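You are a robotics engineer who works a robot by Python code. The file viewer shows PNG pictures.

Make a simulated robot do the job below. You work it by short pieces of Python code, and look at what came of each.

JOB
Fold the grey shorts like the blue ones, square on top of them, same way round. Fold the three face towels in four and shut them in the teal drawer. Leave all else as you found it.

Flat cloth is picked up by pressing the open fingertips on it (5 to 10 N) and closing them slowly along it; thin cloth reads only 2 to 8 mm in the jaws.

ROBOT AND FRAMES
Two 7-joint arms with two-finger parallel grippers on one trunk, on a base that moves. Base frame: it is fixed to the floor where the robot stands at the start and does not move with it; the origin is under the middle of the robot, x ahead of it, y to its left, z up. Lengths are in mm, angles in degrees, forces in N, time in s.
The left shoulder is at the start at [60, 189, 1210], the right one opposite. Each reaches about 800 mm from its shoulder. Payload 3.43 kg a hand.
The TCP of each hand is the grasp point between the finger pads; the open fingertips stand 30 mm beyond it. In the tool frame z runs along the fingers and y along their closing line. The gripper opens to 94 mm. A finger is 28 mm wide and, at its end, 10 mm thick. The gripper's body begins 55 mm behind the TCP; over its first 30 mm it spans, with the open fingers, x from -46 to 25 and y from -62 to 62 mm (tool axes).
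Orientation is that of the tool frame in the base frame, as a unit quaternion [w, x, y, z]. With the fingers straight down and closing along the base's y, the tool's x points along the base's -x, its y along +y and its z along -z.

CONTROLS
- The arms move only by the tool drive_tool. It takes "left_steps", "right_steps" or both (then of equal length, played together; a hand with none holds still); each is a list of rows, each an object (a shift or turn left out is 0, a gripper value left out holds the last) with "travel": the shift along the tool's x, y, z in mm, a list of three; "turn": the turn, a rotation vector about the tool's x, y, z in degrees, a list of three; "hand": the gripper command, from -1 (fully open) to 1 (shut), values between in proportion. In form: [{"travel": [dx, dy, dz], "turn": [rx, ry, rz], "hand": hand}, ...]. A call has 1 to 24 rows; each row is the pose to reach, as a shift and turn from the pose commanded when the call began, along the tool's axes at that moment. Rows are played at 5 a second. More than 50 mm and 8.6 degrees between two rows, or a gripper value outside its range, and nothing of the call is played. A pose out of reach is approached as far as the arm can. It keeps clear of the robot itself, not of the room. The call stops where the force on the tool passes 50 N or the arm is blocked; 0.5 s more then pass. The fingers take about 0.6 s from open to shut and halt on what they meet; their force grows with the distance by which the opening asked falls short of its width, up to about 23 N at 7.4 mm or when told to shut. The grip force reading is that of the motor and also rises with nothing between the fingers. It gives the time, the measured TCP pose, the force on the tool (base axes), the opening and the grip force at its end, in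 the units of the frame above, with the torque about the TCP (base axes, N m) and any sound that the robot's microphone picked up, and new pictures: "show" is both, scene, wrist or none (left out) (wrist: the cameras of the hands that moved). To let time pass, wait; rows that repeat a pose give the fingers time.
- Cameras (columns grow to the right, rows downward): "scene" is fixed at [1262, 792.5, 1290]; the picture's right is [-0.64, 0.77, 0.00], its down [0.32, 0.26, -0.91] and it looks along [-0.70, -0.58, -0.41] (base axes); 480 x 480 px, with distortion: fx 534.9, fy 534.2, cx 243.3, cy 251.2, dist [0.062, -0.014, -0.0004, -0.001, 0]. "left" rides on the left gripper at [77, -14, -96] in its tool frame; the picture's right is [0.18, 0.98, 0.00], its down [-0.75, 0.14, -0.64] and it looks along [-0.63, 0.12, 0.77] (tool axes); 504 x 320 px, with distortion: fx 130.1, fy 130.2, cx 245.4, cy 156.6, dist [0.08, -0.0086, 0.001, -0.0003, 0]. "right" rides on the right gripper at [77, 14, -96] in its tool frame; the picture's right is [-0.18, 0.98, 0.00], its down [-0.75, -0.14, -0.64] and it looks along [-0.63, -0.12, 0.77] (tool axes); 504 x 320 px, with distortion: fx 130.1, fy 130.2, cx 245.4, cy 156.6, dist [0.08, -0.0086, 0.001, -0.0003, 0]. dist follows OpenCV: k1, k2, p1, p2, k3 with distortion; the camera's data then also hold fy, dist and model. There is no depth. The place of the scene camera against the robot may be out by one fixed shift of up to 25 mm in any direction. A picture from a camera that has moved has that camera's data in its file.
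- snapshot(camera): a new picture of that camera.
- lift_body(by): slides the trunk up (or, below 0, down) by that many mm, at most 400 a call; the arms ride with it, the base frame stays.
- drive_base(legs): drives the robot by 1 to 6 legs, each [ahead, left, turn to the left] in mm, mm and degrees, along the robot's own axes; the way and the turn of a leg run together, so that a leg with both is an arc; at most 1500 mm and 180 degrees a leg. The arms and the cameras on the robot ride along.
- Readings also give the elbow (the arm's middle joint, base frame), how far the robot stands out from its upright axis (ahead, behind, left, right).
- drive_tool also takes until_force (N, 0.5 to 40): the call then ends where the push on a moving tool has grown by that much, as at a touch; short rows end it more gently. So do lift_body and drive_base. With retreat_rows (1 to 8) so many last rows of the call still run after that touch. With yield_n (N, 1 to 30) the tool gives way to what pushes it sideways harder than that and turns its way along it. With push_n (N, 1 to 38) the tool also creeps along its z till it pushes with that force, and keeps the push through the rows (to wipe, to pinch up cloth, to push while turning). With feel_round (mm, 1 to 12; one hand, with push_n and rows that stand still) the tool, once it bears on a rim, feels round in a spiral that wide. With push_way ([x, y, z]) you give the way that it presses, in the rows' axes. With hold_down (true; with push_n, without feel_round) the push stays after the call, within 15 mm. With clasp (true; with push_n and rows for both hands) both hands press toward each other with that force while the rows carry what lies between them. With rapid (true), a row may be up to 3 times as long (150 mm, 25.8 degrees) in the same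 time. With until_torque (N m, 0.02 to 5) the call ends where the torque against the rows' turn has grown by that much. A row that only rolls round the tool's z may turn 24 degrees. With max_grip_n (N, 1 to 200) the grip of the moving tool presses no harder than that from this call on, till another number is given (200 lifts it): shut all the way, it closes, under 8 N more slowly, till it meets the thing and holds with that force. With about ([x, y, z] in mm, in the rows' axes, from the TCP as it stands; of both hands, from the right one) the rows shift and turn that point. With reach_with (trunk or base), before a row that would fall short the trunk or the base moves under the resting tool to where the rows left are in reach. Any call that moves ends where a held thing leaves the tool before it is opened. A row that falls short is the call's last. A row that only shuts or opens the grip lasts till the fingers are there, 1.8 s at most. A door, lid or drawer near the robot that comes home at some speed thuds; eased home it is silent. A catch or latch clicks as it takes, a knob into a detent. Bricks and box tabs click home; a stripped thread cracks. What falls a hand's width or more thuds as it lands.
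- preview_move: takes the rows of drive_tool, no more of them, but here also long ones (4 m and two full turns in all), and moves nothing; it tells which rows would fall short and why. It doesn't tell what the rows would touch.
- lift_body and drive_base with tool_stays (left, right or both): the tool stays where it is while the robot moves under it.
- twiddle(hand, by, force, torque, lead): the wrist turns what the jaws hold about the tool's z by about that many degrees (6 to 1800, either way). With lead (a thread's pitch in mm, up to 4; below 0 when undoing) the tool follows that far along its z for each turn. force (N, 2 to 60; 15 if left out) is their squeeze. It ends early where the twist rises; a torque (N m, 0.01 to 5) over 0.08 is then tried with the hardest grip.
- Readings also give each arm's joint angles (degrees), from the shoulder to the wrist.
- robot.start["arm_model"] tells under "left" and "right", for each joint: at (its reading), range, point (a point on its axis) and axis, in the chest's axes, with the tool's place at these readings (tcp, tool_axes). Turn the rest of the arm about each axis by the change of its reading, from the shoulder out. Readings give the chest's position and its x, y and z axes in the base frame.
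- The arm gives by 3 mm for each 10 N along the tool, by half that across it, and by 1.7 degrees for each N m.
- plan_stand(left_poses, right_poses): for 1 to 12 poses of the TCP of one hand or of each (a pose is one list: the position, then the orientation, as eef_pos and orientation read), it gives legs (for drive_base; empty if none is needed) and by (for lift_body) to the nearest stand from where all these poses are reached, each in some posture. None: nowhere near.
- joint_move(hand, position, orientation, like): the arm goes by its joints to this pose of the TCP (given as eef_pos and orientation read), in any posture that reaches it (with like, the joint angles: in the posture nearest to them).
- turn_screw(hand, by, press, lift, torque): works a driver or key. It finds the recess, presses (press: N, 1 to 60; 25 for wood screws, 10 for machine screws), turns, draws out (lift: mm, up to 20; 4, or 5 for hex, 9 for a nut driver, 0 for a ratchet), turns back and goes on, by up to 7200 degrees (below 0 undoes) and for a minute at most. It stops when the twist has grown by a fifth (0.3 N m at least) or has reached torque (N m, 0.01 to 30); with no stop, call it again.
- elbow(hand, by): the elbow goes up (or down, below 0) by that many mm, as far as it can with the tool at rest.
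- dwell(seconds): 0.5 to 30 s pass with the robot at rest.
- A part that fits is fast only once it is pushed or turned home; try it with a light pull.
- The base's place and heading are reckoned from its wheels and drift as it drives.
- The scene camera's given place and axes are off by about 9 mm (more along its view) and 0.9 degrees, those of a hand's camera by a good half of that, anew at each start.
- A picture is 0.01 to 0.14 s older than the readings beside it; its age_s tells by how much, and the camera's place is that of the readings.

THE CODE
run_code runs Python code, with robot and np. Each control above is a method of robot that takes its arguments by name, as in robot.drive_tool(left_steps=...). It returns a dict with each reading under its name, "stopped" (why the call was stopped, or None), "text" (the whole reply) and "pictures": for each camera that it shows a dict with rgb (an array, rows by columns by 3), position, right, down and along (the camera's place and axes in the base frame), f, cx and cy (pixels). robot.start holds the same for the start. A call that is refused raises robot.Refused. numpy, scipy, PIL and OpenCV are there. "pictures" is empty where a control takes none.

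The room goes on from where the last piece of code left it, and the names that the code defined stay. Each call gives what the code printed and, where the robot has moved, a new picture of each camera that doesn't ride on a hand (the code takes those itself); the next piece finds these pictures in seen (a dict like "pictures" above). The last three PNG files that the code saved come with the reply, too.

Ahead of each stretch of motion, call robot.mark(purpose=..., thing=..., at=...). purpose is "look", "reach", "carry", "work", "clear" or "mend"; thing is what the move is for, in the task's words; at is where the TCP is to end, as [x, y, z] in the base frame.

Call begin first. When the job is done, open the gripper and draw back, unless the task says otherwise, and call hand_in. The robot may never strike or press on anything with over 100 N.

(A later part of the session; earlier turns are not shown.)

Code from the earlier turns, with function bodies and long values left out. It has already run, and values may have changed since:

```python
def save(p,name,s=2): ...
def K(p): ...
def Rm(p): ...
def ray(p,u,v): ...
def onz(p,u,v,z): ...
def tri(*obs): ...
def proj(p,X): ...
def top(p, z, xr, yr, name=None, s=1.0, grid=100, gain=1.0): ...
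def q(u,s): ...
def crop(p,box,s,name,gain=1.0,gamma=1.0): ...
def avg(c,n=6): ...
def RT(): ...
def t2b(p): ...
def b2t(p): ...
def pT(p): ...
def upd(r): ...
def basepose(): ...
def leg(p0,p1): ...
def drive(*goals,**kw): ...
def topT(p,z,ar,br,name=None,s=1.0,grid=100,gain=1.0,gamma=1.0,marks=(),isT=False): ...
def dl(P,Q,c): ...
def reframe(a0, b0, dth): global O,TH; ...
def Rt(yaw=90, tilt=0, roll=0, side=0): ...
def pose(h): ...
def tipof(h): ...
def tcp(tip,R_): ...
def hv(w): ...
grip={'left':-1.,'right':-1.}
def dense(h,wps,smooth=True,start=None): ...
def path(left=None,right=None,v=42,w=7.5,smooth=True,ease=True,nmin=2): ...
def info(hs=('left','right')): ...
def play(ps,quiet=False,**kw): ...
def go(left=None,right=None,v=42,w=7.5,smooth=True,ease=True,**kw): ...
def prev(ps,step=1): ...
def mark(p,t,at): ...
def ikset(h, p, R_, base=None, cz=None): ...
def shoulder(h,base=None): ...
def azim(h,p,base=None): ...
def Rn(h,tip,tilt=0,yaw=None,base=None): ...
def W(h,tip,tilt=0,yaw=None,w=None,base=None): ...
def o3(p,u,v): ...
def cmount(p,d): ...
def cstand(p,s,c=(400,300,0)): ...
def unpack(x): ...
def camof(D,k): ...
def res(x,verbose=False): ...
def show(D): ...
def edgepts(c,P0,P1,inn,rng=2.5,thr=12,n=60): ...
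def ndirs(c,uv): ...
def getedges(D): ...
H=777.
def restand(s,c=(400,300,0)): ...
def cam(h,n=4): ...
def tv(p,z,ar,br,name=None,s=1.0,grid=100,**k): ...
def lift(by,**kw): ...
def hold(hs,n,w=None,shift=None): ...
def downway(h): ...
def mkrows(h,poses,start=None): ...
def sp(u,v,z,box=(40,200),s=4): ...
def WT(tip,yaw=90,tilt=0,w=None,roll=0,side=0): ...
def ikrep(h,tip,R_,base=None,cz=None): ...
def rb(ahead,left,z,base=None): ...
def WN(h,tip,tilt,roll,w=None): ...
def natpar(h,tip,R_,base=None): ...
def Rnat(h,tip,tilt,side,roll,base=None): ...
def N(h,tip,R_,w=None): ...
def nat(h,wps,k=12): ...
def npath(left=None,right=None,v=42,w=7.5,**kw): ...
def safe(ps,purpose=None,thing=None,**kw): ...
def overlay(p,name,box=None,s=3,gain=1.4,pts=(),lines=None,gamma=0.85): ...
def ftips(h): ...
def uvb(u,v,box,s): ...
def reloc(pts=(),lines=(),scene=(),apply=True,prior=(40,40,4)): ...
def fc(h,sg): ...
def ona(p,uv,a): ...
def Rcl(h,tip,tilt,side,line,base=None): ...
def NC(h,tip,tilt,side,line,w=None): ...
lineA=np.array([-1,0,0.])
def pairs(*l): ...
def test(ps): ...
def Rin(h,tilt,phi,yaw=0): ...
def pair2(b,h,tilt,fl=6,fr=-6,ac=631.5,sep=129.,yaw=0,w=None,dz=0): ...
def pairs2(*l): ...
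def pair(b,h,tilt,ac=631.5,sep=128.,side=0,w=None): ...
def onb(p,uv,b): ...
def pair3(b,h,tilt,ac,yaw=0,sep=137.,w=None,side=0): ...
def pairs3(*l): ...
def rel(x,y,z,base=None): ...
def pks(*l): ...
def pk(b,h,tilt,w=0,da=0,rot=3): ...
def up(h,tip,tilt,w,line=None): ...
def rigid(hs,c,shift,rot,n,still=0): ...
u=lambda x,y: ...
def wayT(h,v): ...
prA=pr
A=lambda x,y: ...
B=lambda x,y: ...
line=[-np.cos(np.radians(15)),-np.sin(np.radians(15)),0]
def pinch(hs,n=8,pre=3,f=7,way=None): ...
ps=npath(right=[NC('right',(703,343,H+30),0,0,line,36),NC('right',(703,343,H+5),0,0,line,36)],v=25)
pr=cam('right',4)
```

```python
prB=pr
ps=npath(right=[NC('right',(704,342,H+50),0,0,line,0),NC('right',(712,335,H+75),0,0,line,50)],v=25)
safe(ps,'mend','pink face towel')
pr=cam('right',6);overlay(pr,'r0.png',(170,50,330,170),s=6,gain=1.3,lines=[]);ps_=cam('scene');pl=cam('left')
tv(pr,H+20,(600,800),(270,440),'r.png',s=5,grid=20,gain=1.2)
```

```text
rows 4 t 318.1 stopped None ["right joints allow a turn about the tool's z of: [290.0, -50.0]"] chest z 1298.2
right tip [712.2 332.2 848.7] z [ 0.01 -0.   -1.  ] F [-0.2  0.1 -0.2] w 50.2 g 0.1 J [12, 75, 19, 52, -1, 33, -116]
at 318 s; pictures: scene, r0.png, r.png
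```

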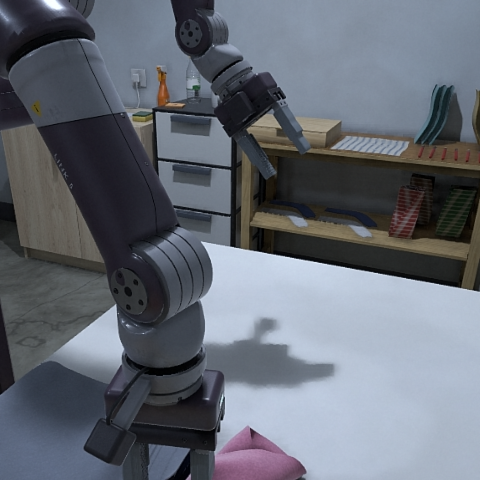

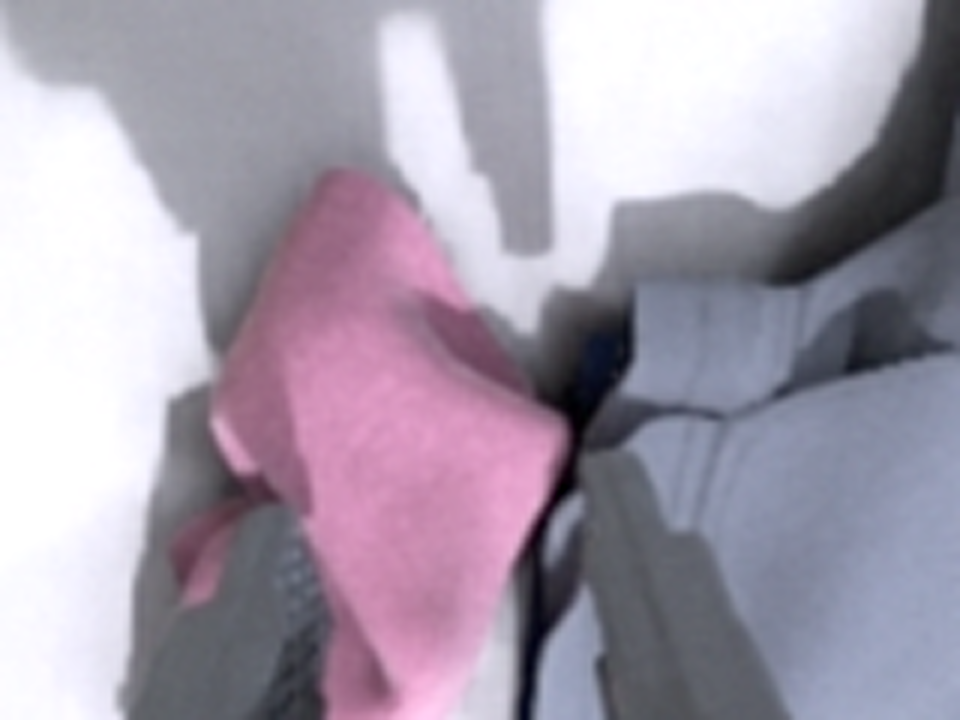

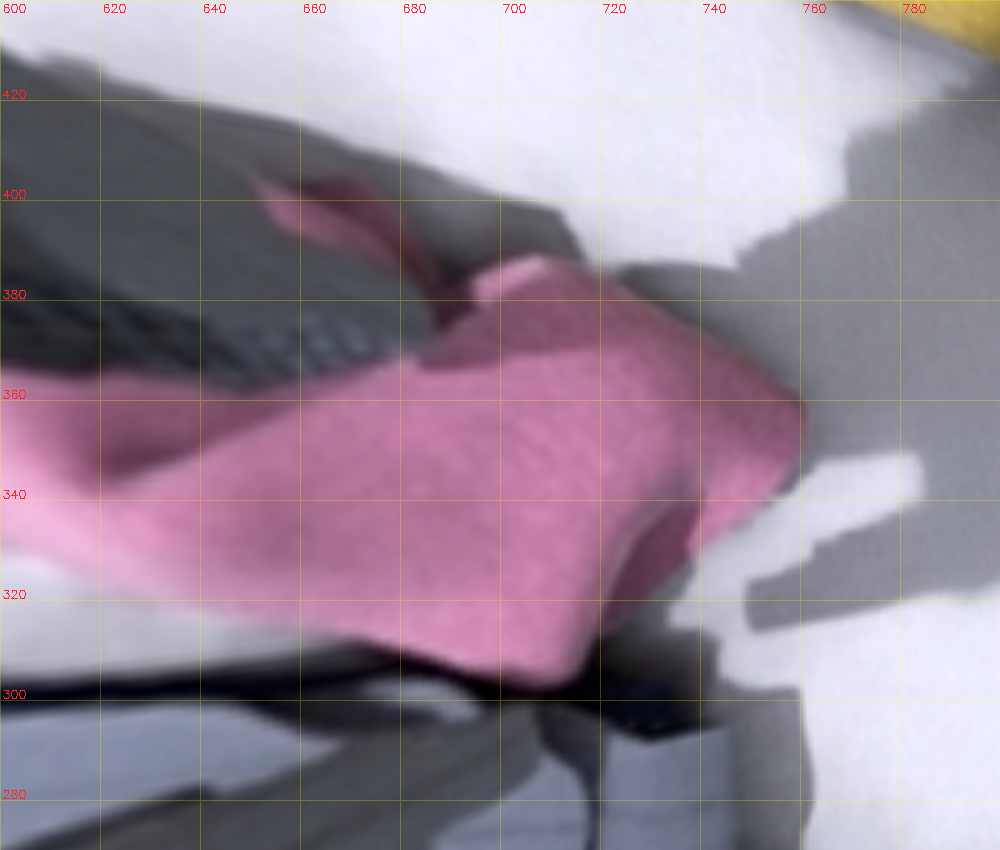

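```python
prC=pr
tip=np.array([715,324,H+62.]); R_=Rt(90,0,0)
print(natpar('right',tip,R_),ikrep('right',tip,R_))
ps=path(right=[(tcp(tip,R_),R_,42)],w=20)
safe(ps,'reach','pink face towel')
pr=cam('right',6);overlay(pr,'r0.png',(170,50,330,170),s=6,gain=1.3,lines=[],pts=[p-[0,0,p[2]-H-3] for p in ftips('right')])
tv(pr,H+20,(600,800),(270,440),'r.png',s=5,grid=20,gain=1.2)
```

```text
(np.float64(6.848975287618088e-15), np.float64(1.5250399633263825e-15), np.float64(-12.553083556048668)) j1 13 j2 70..98 j5 0..0 j6 29..38 j7 -13..-13
Traceback (most recent call last):
  File "code127", line 5, in <module>
    safe(ps,'reach','pink face towel')
    ~~~~^^^^^^^^^^^^^^^^^^^^^^^^^^^^^^
  File "code33", line 34, in safe
    return play(ps,**kw)
  File "code9", line 54, in play
    r=upd(robot.drive_tool(**args,**kw))
          ~~~~~~~~~~~~~~~~^^^^^^^^^^^^^
Refused: row 2 steps farther than a row can; nothing moved
at 318 s; pictures: scene
```

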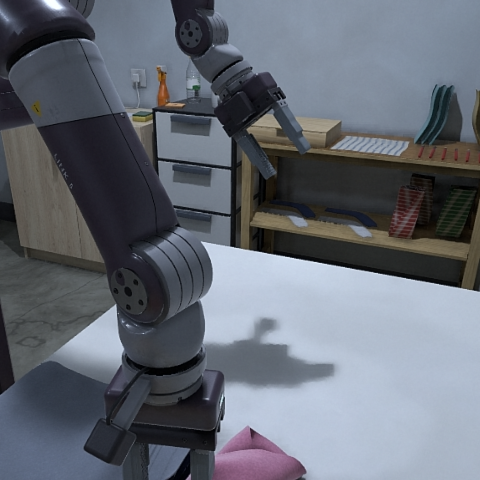

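```python
ps=path(right=[(tcp(tip,R_),R_,42)],w=8.2)
safe(ps,'reach','pink face towel')
pr=cam('right',6);overlay(pr,'r0.png',(170,50,330,170),s=6,gain=1.3,lines=[],pts=[p-[0,0,p[2]-H-3] for p in ftips('right')])
tv(pr,H+20,(600,800),(270,440),'r.png',s=5,grid=20,gain=1.2)
```

```text
rows 14 t 321.4 stopped None ["right joints allow a turn about the tool's z of: [180.0, -160.0]"] chest z 1298.2
right tip [715.3 324.1 839.4] z [-0. -0. -1.] F [-0.5  0.2  0. ] w 41.2 g 0.0 J [13, 76, 20, 52, 0, 32, -13]
at 321 s; pictures: scene, r0.png, r.png
```

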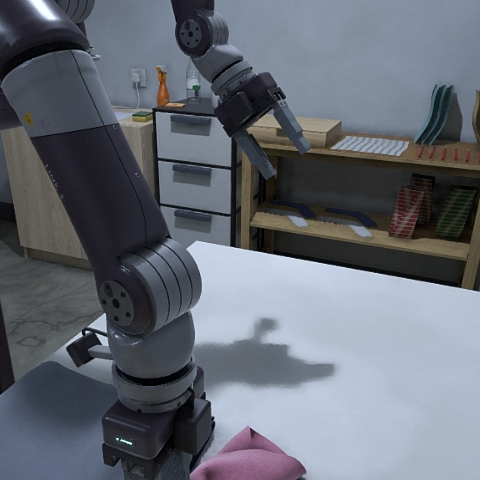

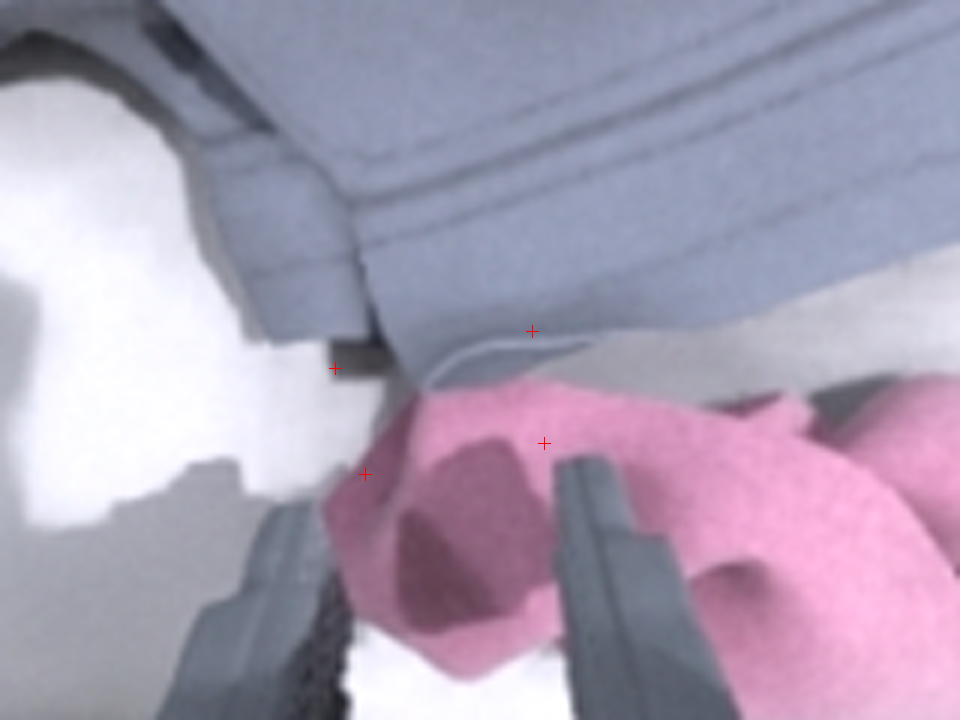

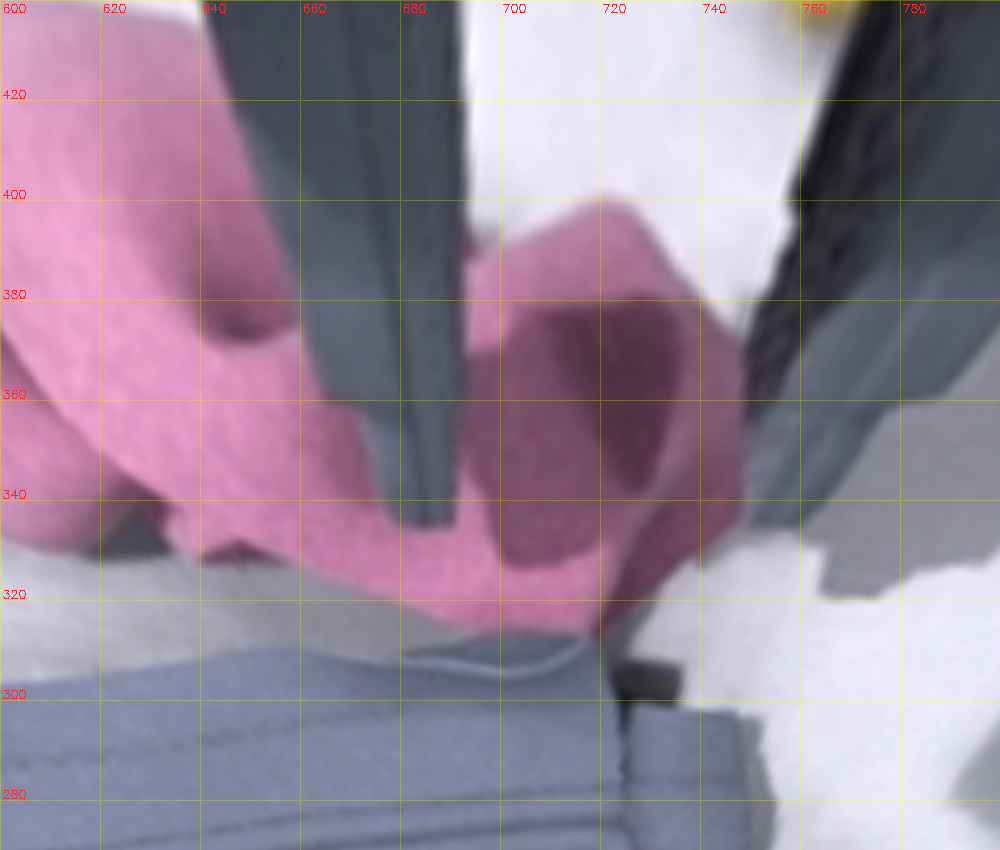

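```python
ps=path(right=[WT((716,326,H+30),90,0,42),WT((716,326,H+5),90,0,42)],v=20)
safe(ps,'reach','pink face towel',until_force=4)
pr=cam('right',4);overlay(pr,'r0.png',(170,50,330,170),s=6,gain=1.3,lines=[])
```

```text
rows 4 t 323.9 stopped stopped in row 4 (right hand): the force on the tool changed by as much as was asked; the commanded pose now lies on the row's line, as far along as the tool got ["right joints allow a turn about the tool's z of: [180.0, -160.0]", "stopped in row 4 (right hand): the force on the tool changed by as much as was asked; the commanded pose now lies on the row's line, as far along as the tool got"] chest z 1298.2
right tip [715.3 326.5 799.3] z [-0. -0. -1.] F [-0.3 -1.   2.8] w 41.2 g 0.1 J [13, 86, 17, 45, 0, 33, -13]
at 324 s; pictures: scene, r0.png
```

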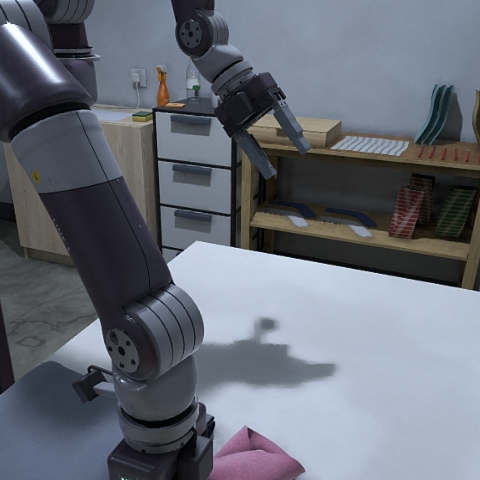

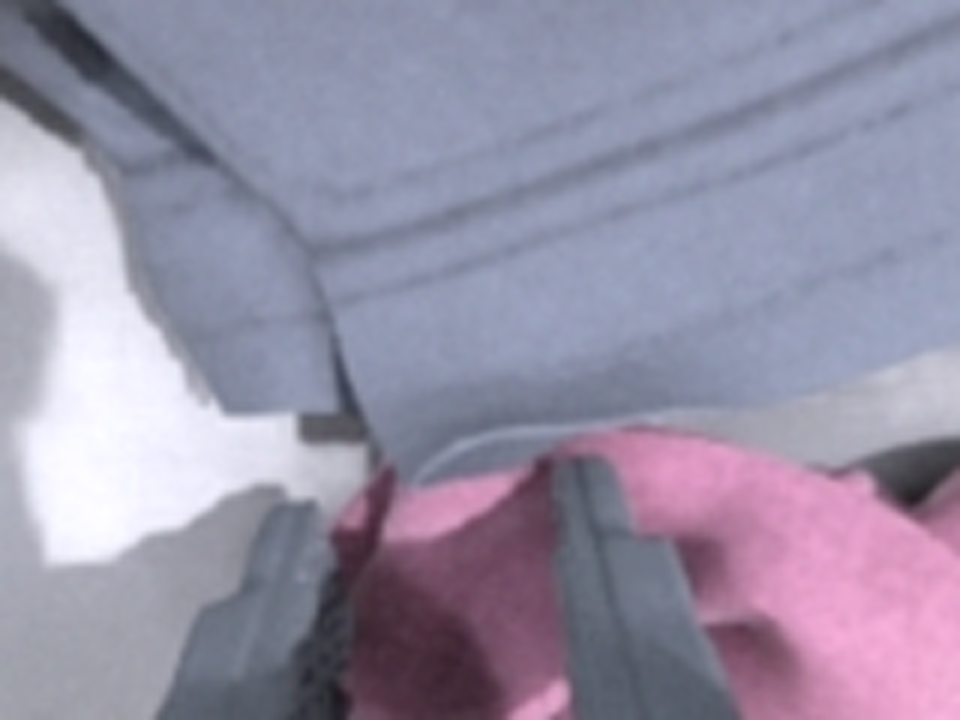

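```python
mark('work','pink face towel',(715,329,H+50))
ps=hold(('right',),7,0,shift={'right':(0,3,0)}); ps['right']=[(ps['right'][0][0],ps['right'][0][1],grip['right'])]*2+ps['right']
play(ps,push_n=7)
pr=cam('right',4);overlay(pr,'r0.png',(170,50,330,170),s=6,gain=1.3,lines=[])
```

```text
rows 9 t 332.4 stopped None ["right joints allow a turn about the tool's z of: [180.0, -160.0]"] chest z 1298.3
right tip [715.4 328.9 786.8] z [-0.01 -0.01 -1.  ] F [-0.7 -0.9  6.8] w 7.4 g 7.2 J [13, 90, 14, 41, 0, 35, -13]
at 332 s; pictures: scene, r0.png
```

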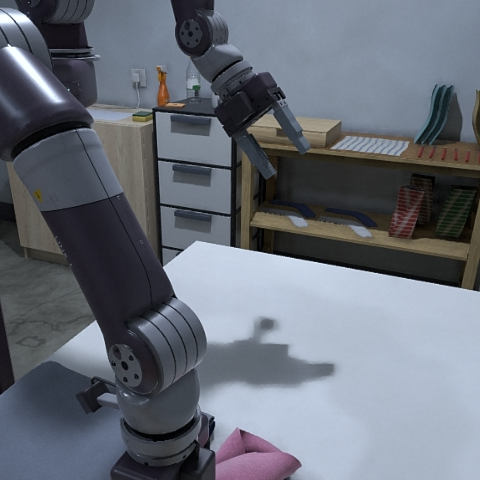

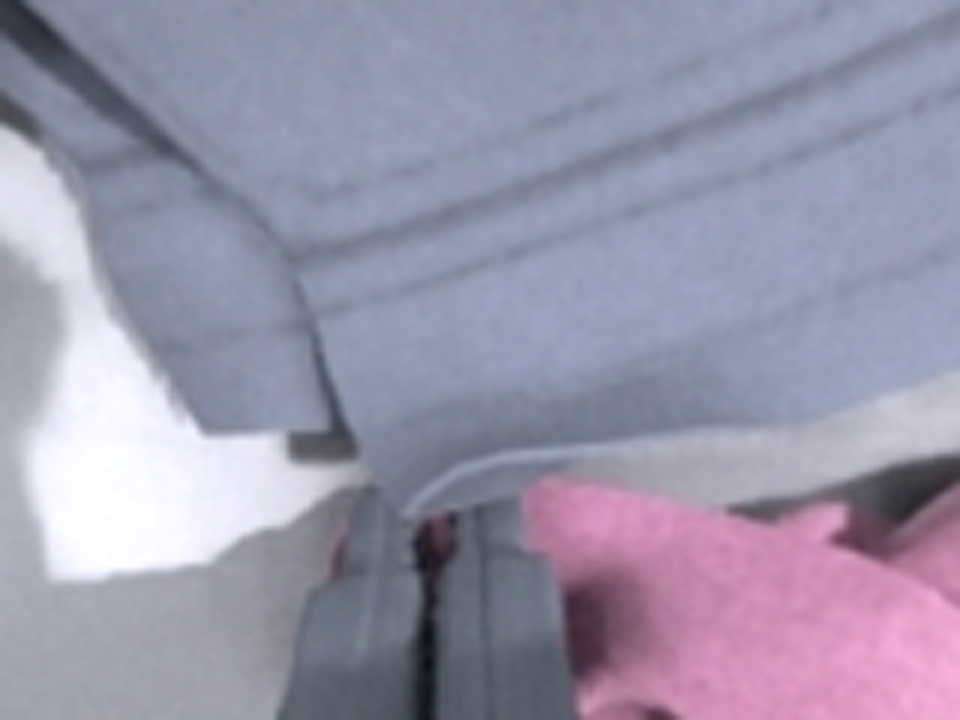

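```python
def NR(h,tip,tilt,roll=0,side=0,w=None): return (np.array(tip,float),tilt,side,roll,w)
ps=npath(right=[NR('right',(716,352,H+22),3,-12),NR('right',(712,385,H+90),10,-10)],v=20)
safe(ps,'carry','pink face towel')
pr=cam('right',4);overlay(pr,'r0.png',(130,0,390,190),s=4,gain=1.3,lines=[])
```

```text
rows 6 t 333.9 stopped None ["right joints allow a turn about the tool's z of: [180.0, -160.0]"] chest z 1298.2
right tip [711.5 383.9 864.9] z [ 0.03  0.17 -0.98] F [-0.7 -0.4 -0.1] w 6.7 g 6.4 J [11, 74, 20, 50, 0, 26, -11]
at 334 s; pictures: scene, r0.png
```

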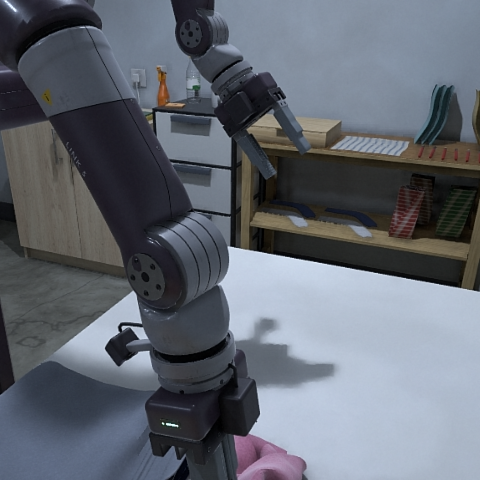

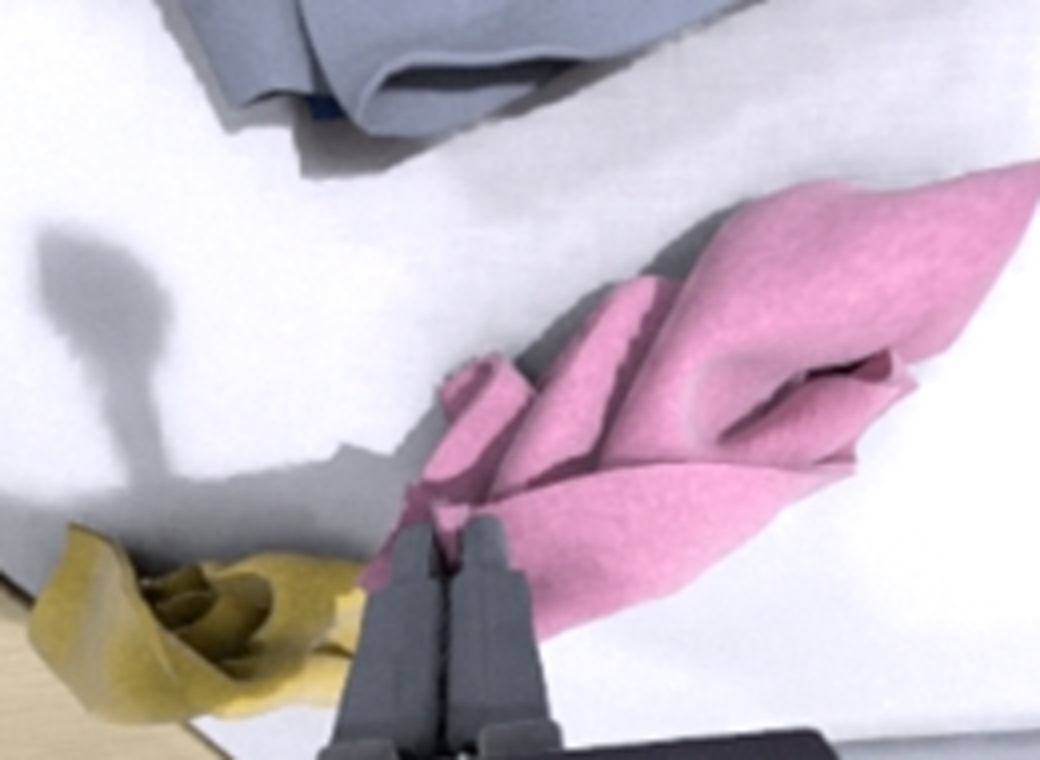

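```python
for tip,t in (((680,420,H+250),32),((600,420,H+390),52),((450,370,H+430),58)):
    tip=np.array(tip,float);print(ikrep('right',tip,Rnat('right',tip,t,0,0)))
ps=npath(right=[NR('right',(680,420,H+250),32,-5),NR('right',(600,420,H+390),52,0),NR('right',(450,370,H+430),58,0)],v=36)
safe(ps,'carry','pink face towel')
robot.dwell(seconds=0.8)
pl=cam('left');pr=cam('right');ps_=cam('scene')
overlay(pl,'l.png',s=2,gain=1.1,lines=[]);overlay(pr,'r.png',s=2,gain=1.1,lines=[]);overlay(ps_,'s.png',s=2,gain=1.2,lines=[])
```

```text
j1 7 j2 26..69 j5 -0..0 j6 -3..19 j7 -0..0
j1 -1 j2 -8..50 j5 -0..0 j6 -23..2 j7 -0..0
j1 -17 j2 -18..42 j5 -0..0 j6 -32..-8 j7 0..0
rows 15 t 337.5 stopped None ["right joints allow a turn about the tool's z of: [170.0, -170.0]"] chest z 1298.1
right tip [ 448.8  369.3 1206.3] z [-0.25  0.81 -0.53] F [-2.3 -0.8  0. ] w 6.4 g 5.5 J [-17, 7, 40, 99, 0, -25, -1]
at 339 s; pictures: scene, l.png, r.png, s.png
```

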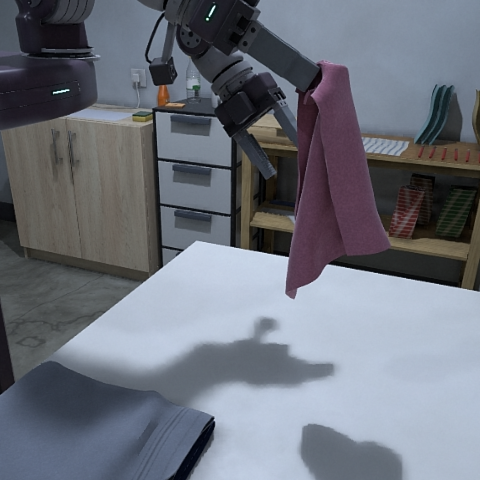

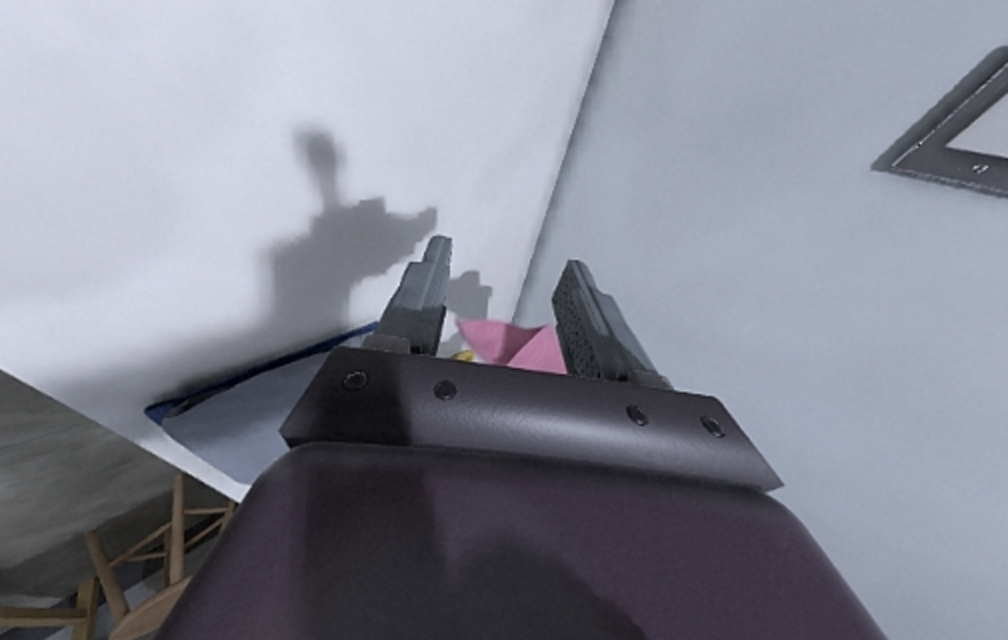

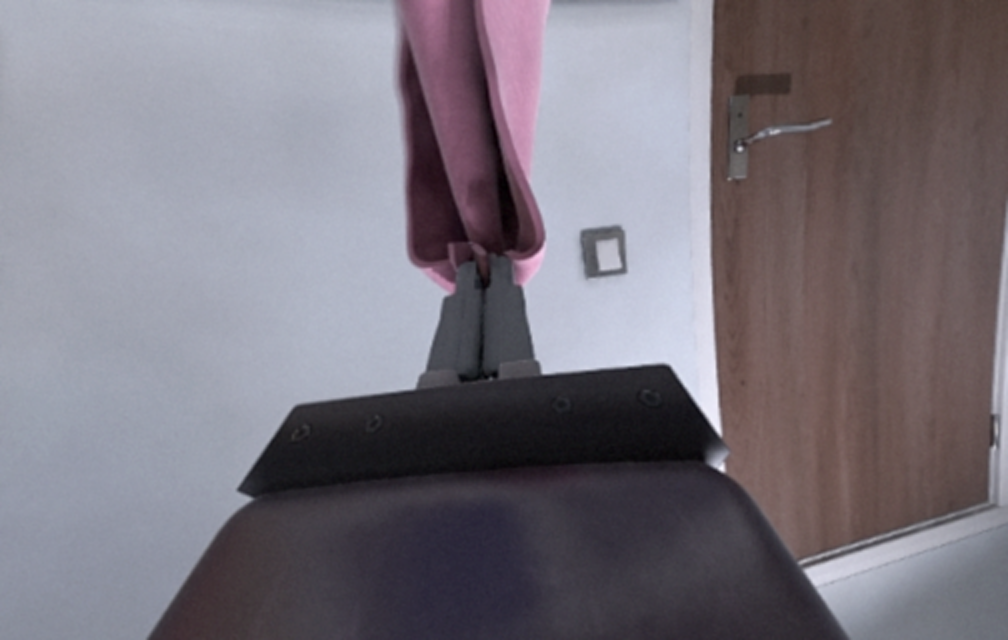

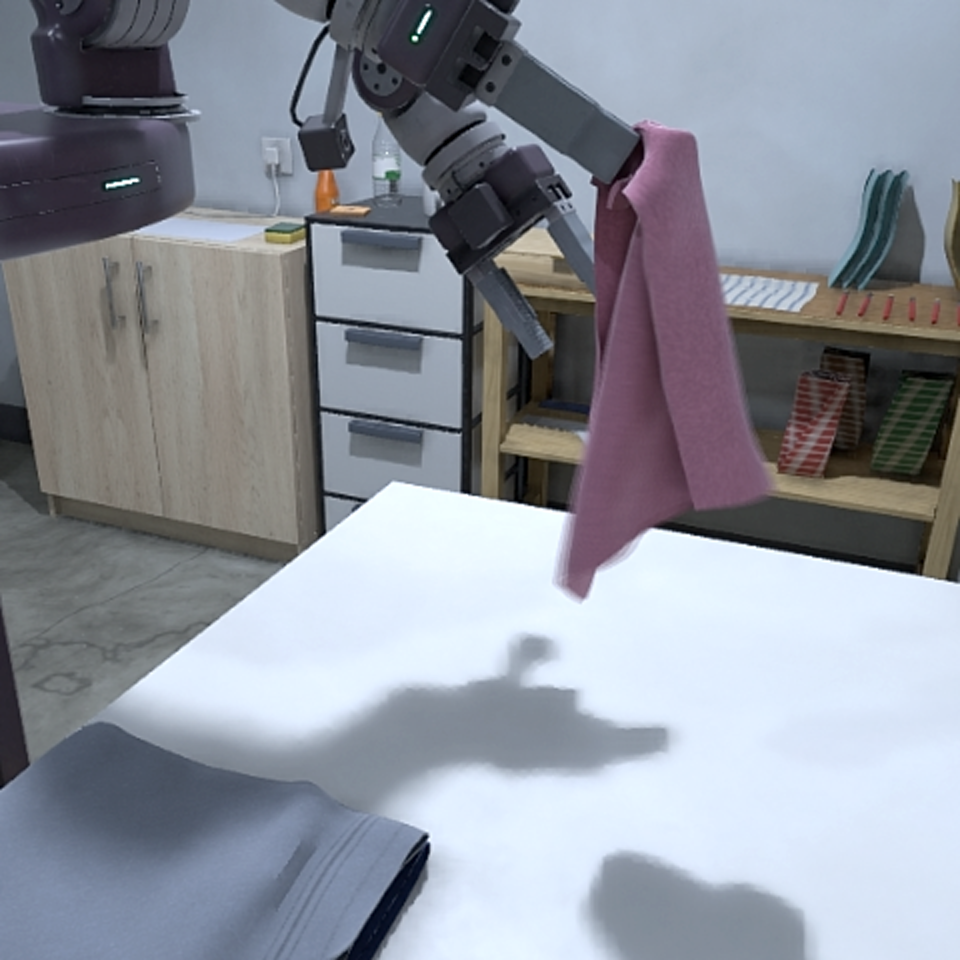

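```python
print(tri((pl,458/2,321/2),(ps_,583/2,598/2)))
R1=Rt(92,60,0); L1=Rt(78,62,0)
print(ikrep('right',np.array([455,335,H+400.]),R1),ikrep('left',np.array([385,235,H+150.]),L1))
ps=path(left=[WT((300,250,H+220),84,52,50,45),WT((385,235,H+150),78,62,50,0)],right=[WT((452,352,H+415),100,59,None,0),WT((455,335,H+400),92,60,None,0)],w=8.2)
safe(ps,'reach','pink face towel')
robot.dwell(seconds=0.5)
pl=cam('left');pr=cam('right');ps_=cam('scene')
overlay(pl,'l.png',s=2,gain=1.3,lines=[]);overlay(ps_,'s.png',(150,20,450,380),s=3,gain=1.3,lines=[])
```

```text
(array([446.9, 368.2, 930.8]), [1.6, 1.6])
j1 -28 j2 -18..46 j5 32..56 j6 -46..-27 j7 -39..-10 j1 -32 j2 33..98 j5 -19..-17 j6 -92..-66 j7 -10..-1
rows 12 t 344.9 stopped None ["left joints allow a turn about the tool's z of: [170.0, -170.0]", "right joints allow a turn about the tool's z of: [210.0, -160.0]"] chest z 1295.3
left tip [385.3 235.2 927.5] z [ 0.18  0.86 -0.47] F [-0.3  0.2  0.8] w 50.4 g 0.1 J [-32, 38, 82, 69, 19, -71, 3]
right tip [ 455.1  334.5 1176.6] z [-0.03  0.86 -0.5 ] F [-2.5 -1.2  0.5] w 6.3 g 5.0 J [-28, 10, 40, 107, 36, -39, -16]
at 346 s; pictures: scene, l.png, s.png
```

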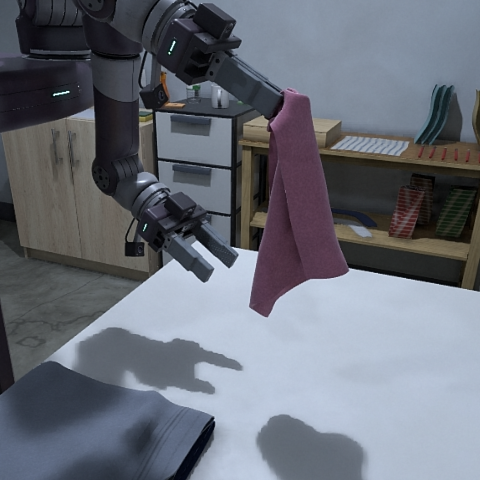

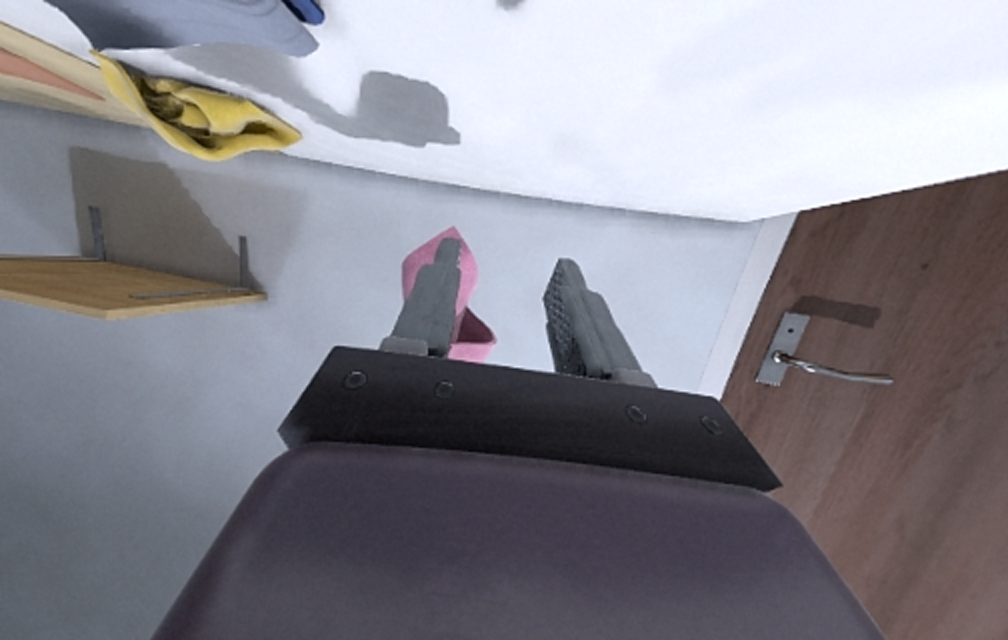

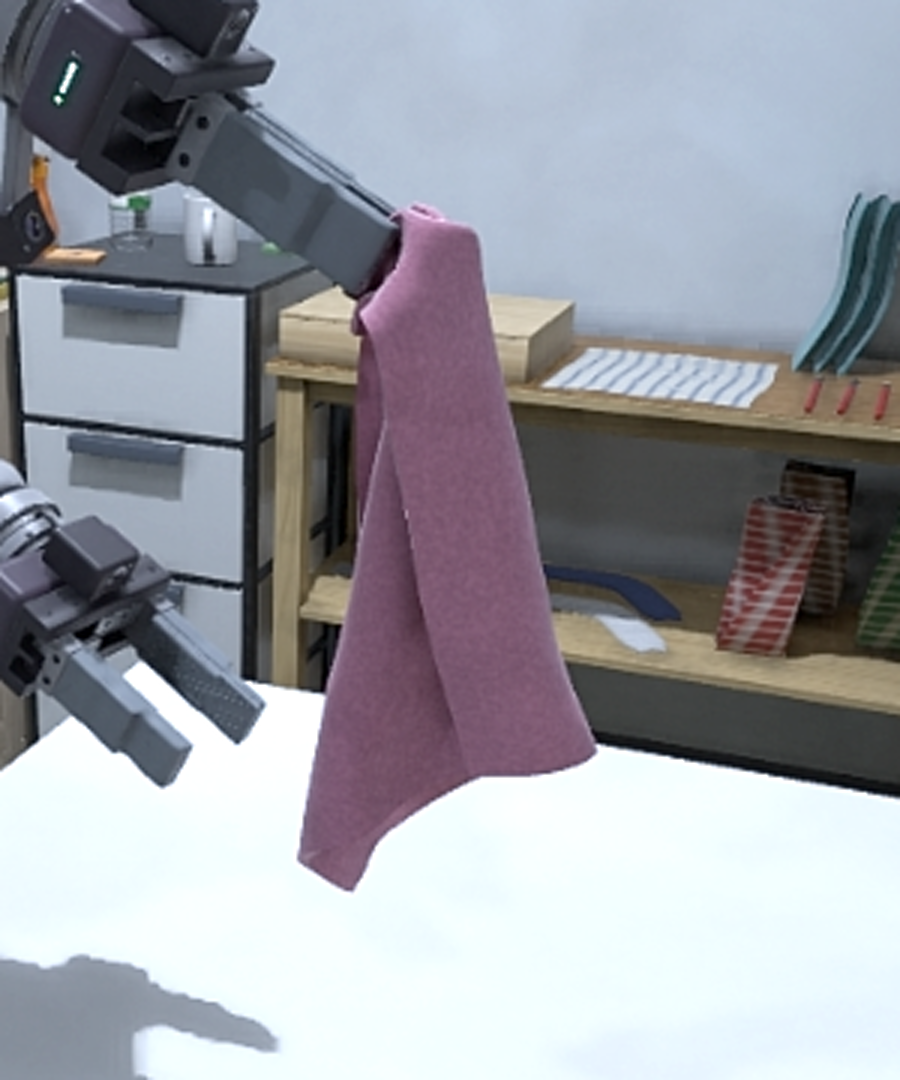

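```python
plA=pl
ps=path(left=[WT((385,262,H+225),80,64,50,0)],w=8.2,v=35)
safe(ps,'reach','pink face towel')
pl=cam('left');pr=cam('right');ps_=cam('scene')
overlay(pl,'l.png',(160,40,340,200),s=6,gain=1.4,lines=[]);overlay(plA,'l0.png',(160,40,340,200),s=6,gain=1.4,lines=[]);overlay(pr,'r.png',(160,0,340,160),s=6,gain=1.4,lines=[])
```

```text
rows 4 t 346.7 stopped None ["left joints allow a turn about the tool's z of: [170.0, -170.0]"] chest z 1295.3
left tip [ 385.2  260.9 1001.2] z [ 0.16  0.88 -0.44] F [-0.4 -0.2  0.6] w 50.4 g 0.0 J [-31, 22, 79, 81, 20, -66, 1]
at 347 s; pictures: scene, l.png, l0.png, r.png
```

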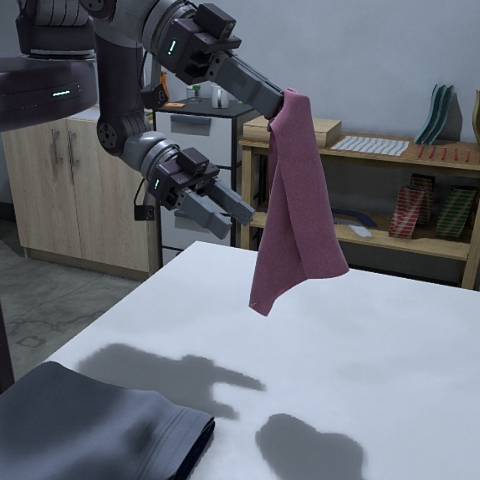

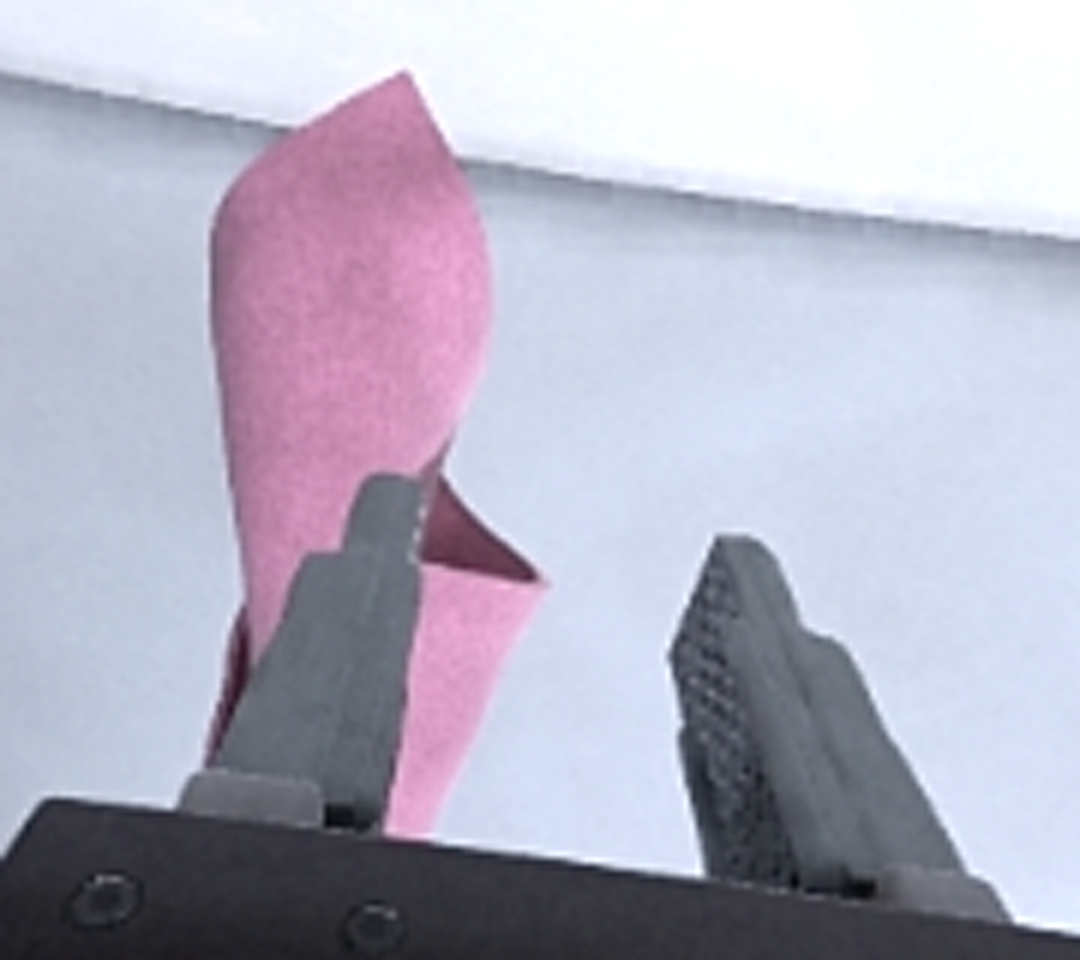

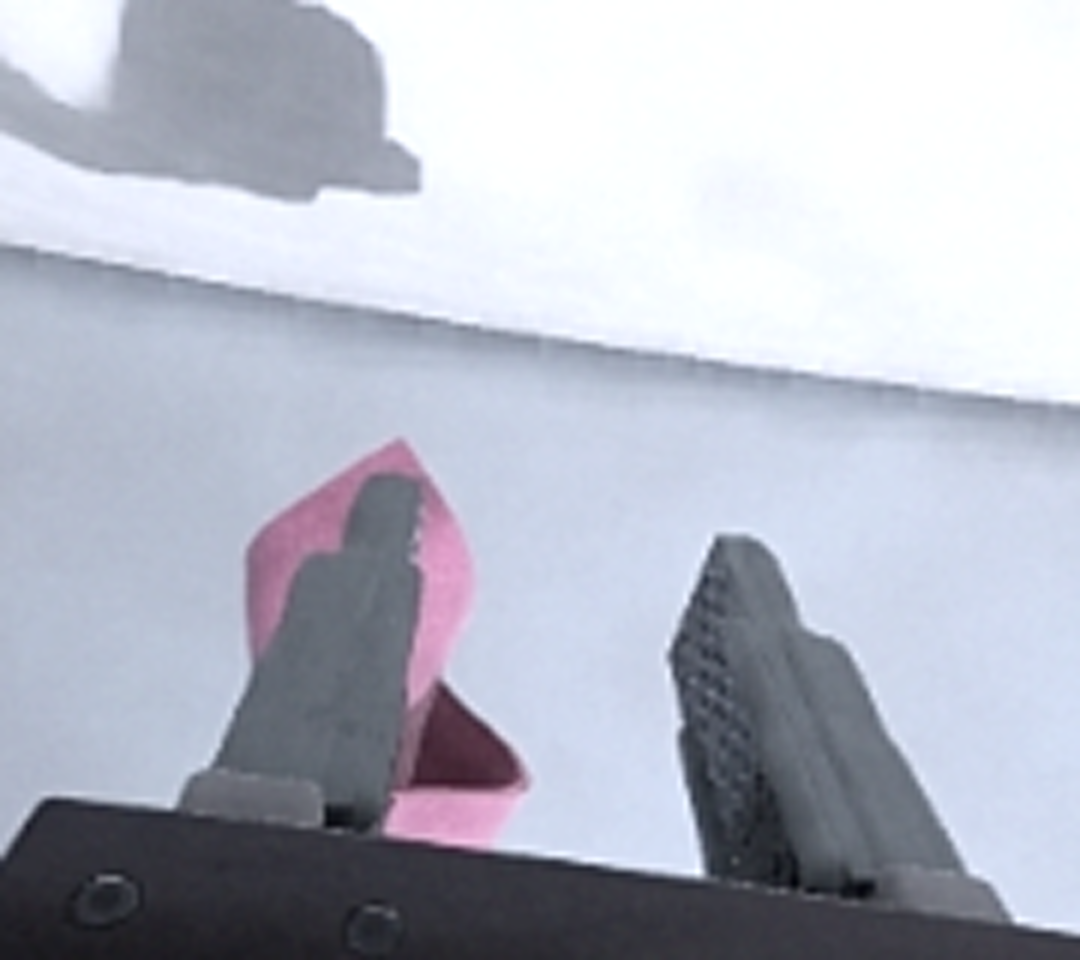

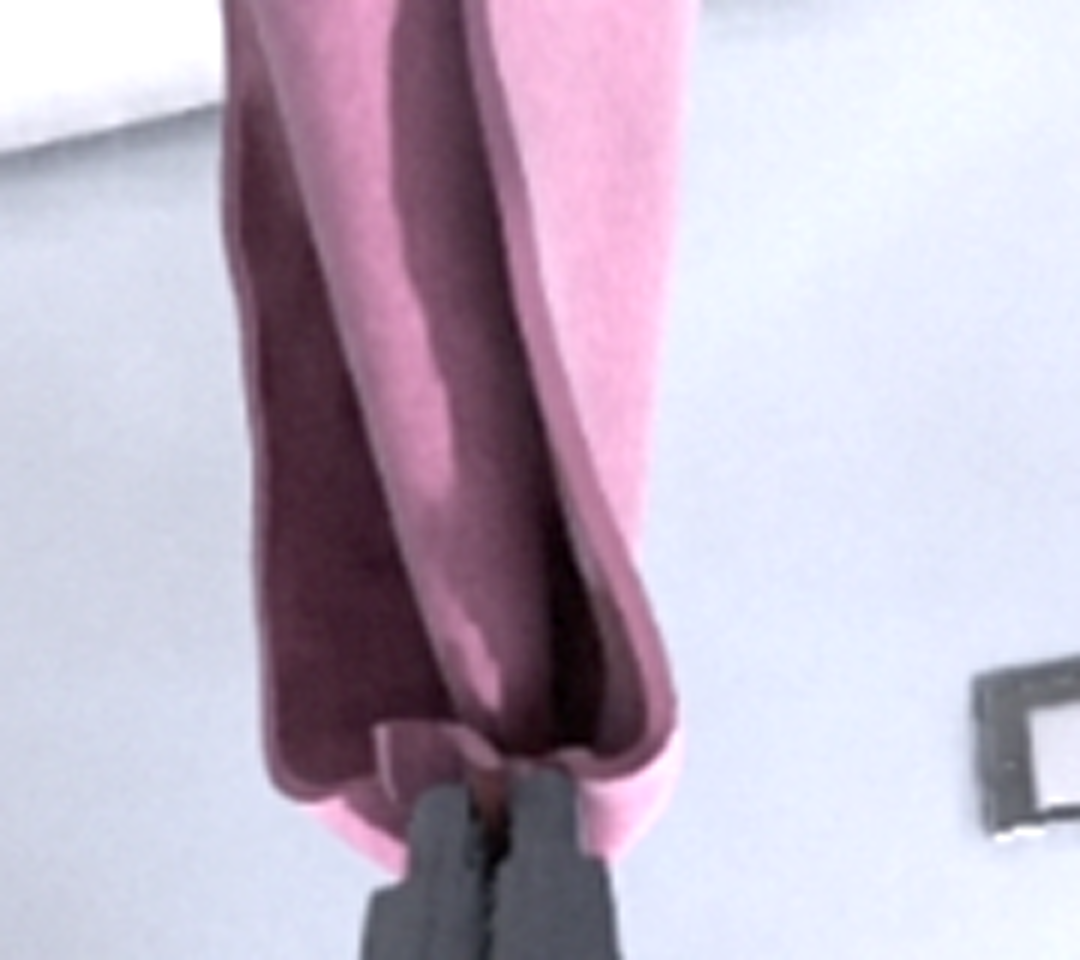

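```python
U=lambda x,y:uvb(x,y,(160,40,340,200),6)
print(tri((pl,*U(405,70)),(plA,*U(402,437))),tri((pl,*U(548,585)),(plA,*U(530,785))))
l45=[-.707,.707,0]
L=[N('left',np.array([300,215,H+215.]),Rt(84,50,15),45),NC('left',(225,170,H+190),25,0,[-.8,-.6,0],40),NC('left',(225,165,H+170),15,0,lineA,36),NC('left',(260,165,H+150),8,0,[-.9,.4,0],36),NC('left',(345,185,H+120),2,0,l45,36)]
R=[NR('right',(440,300,H+365),52,0),NR('right',(388,222,H+292),42,0),NR('right',(390,225,H+268),40,0),NR('right',(425,260,H+215),36,0),NR('right',(505,340,H+150),32,0)]
ps=npath(L,R,v=26)
print(len(ps['left']),min(np.linalg.norm(a[0]-a[1].apply([0,0,k])-b[0]+b[1].apply([0,0,m])) for a,b in zip(ps['left'],ps['right']) for k in(0,80,205) for m in(0,80,205)))
safe(ps,'work','pink face towel')
pl=cam('left');pr=cam('right');ps_=cam('scene')
overlay(pl,'l0.png',s=2,gain=1.1,lines=[]);tv(pl,H+3,(260,560),(120,420),'l.png',s=3,grid=50,gain=1.1);overlay(ps_,'s.png',(60,150,400,420),s=3,gain=1.2,lines=[])
```

```text
(array([441.9, 327.5, 899. ]), [0.5, 0.5]) (array([ 388.6,  374.7, 1012.6]), [0.2, 0.2])
24 189.03111790079925
rows 24 t 352.0 stopped None ["left joints allow a turn about the tool's z of: [50.0, -290.0]", "right joints allow a turn about the tool's z of: [170.0, -170.0]"] chest z 1298.5
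left tip [344.9 185.2 896.6] z [ 0.02  0.03 -1.  ] F [ 0.4 -0.   0.5] w 35.4 g 0.1 J [-19, 42, 43, 87, 1, 6, -117]
right tip [505.2 340.9 927.8] z [-0.11  0.52 -0.85] F [-1.3 -0.3  0.5] w 5.7 g 3.5 J [-12, 44, 44, 77, 1, -18, -1]
at 353 s; pictures: scene, l0.png, l.png, s.png
```

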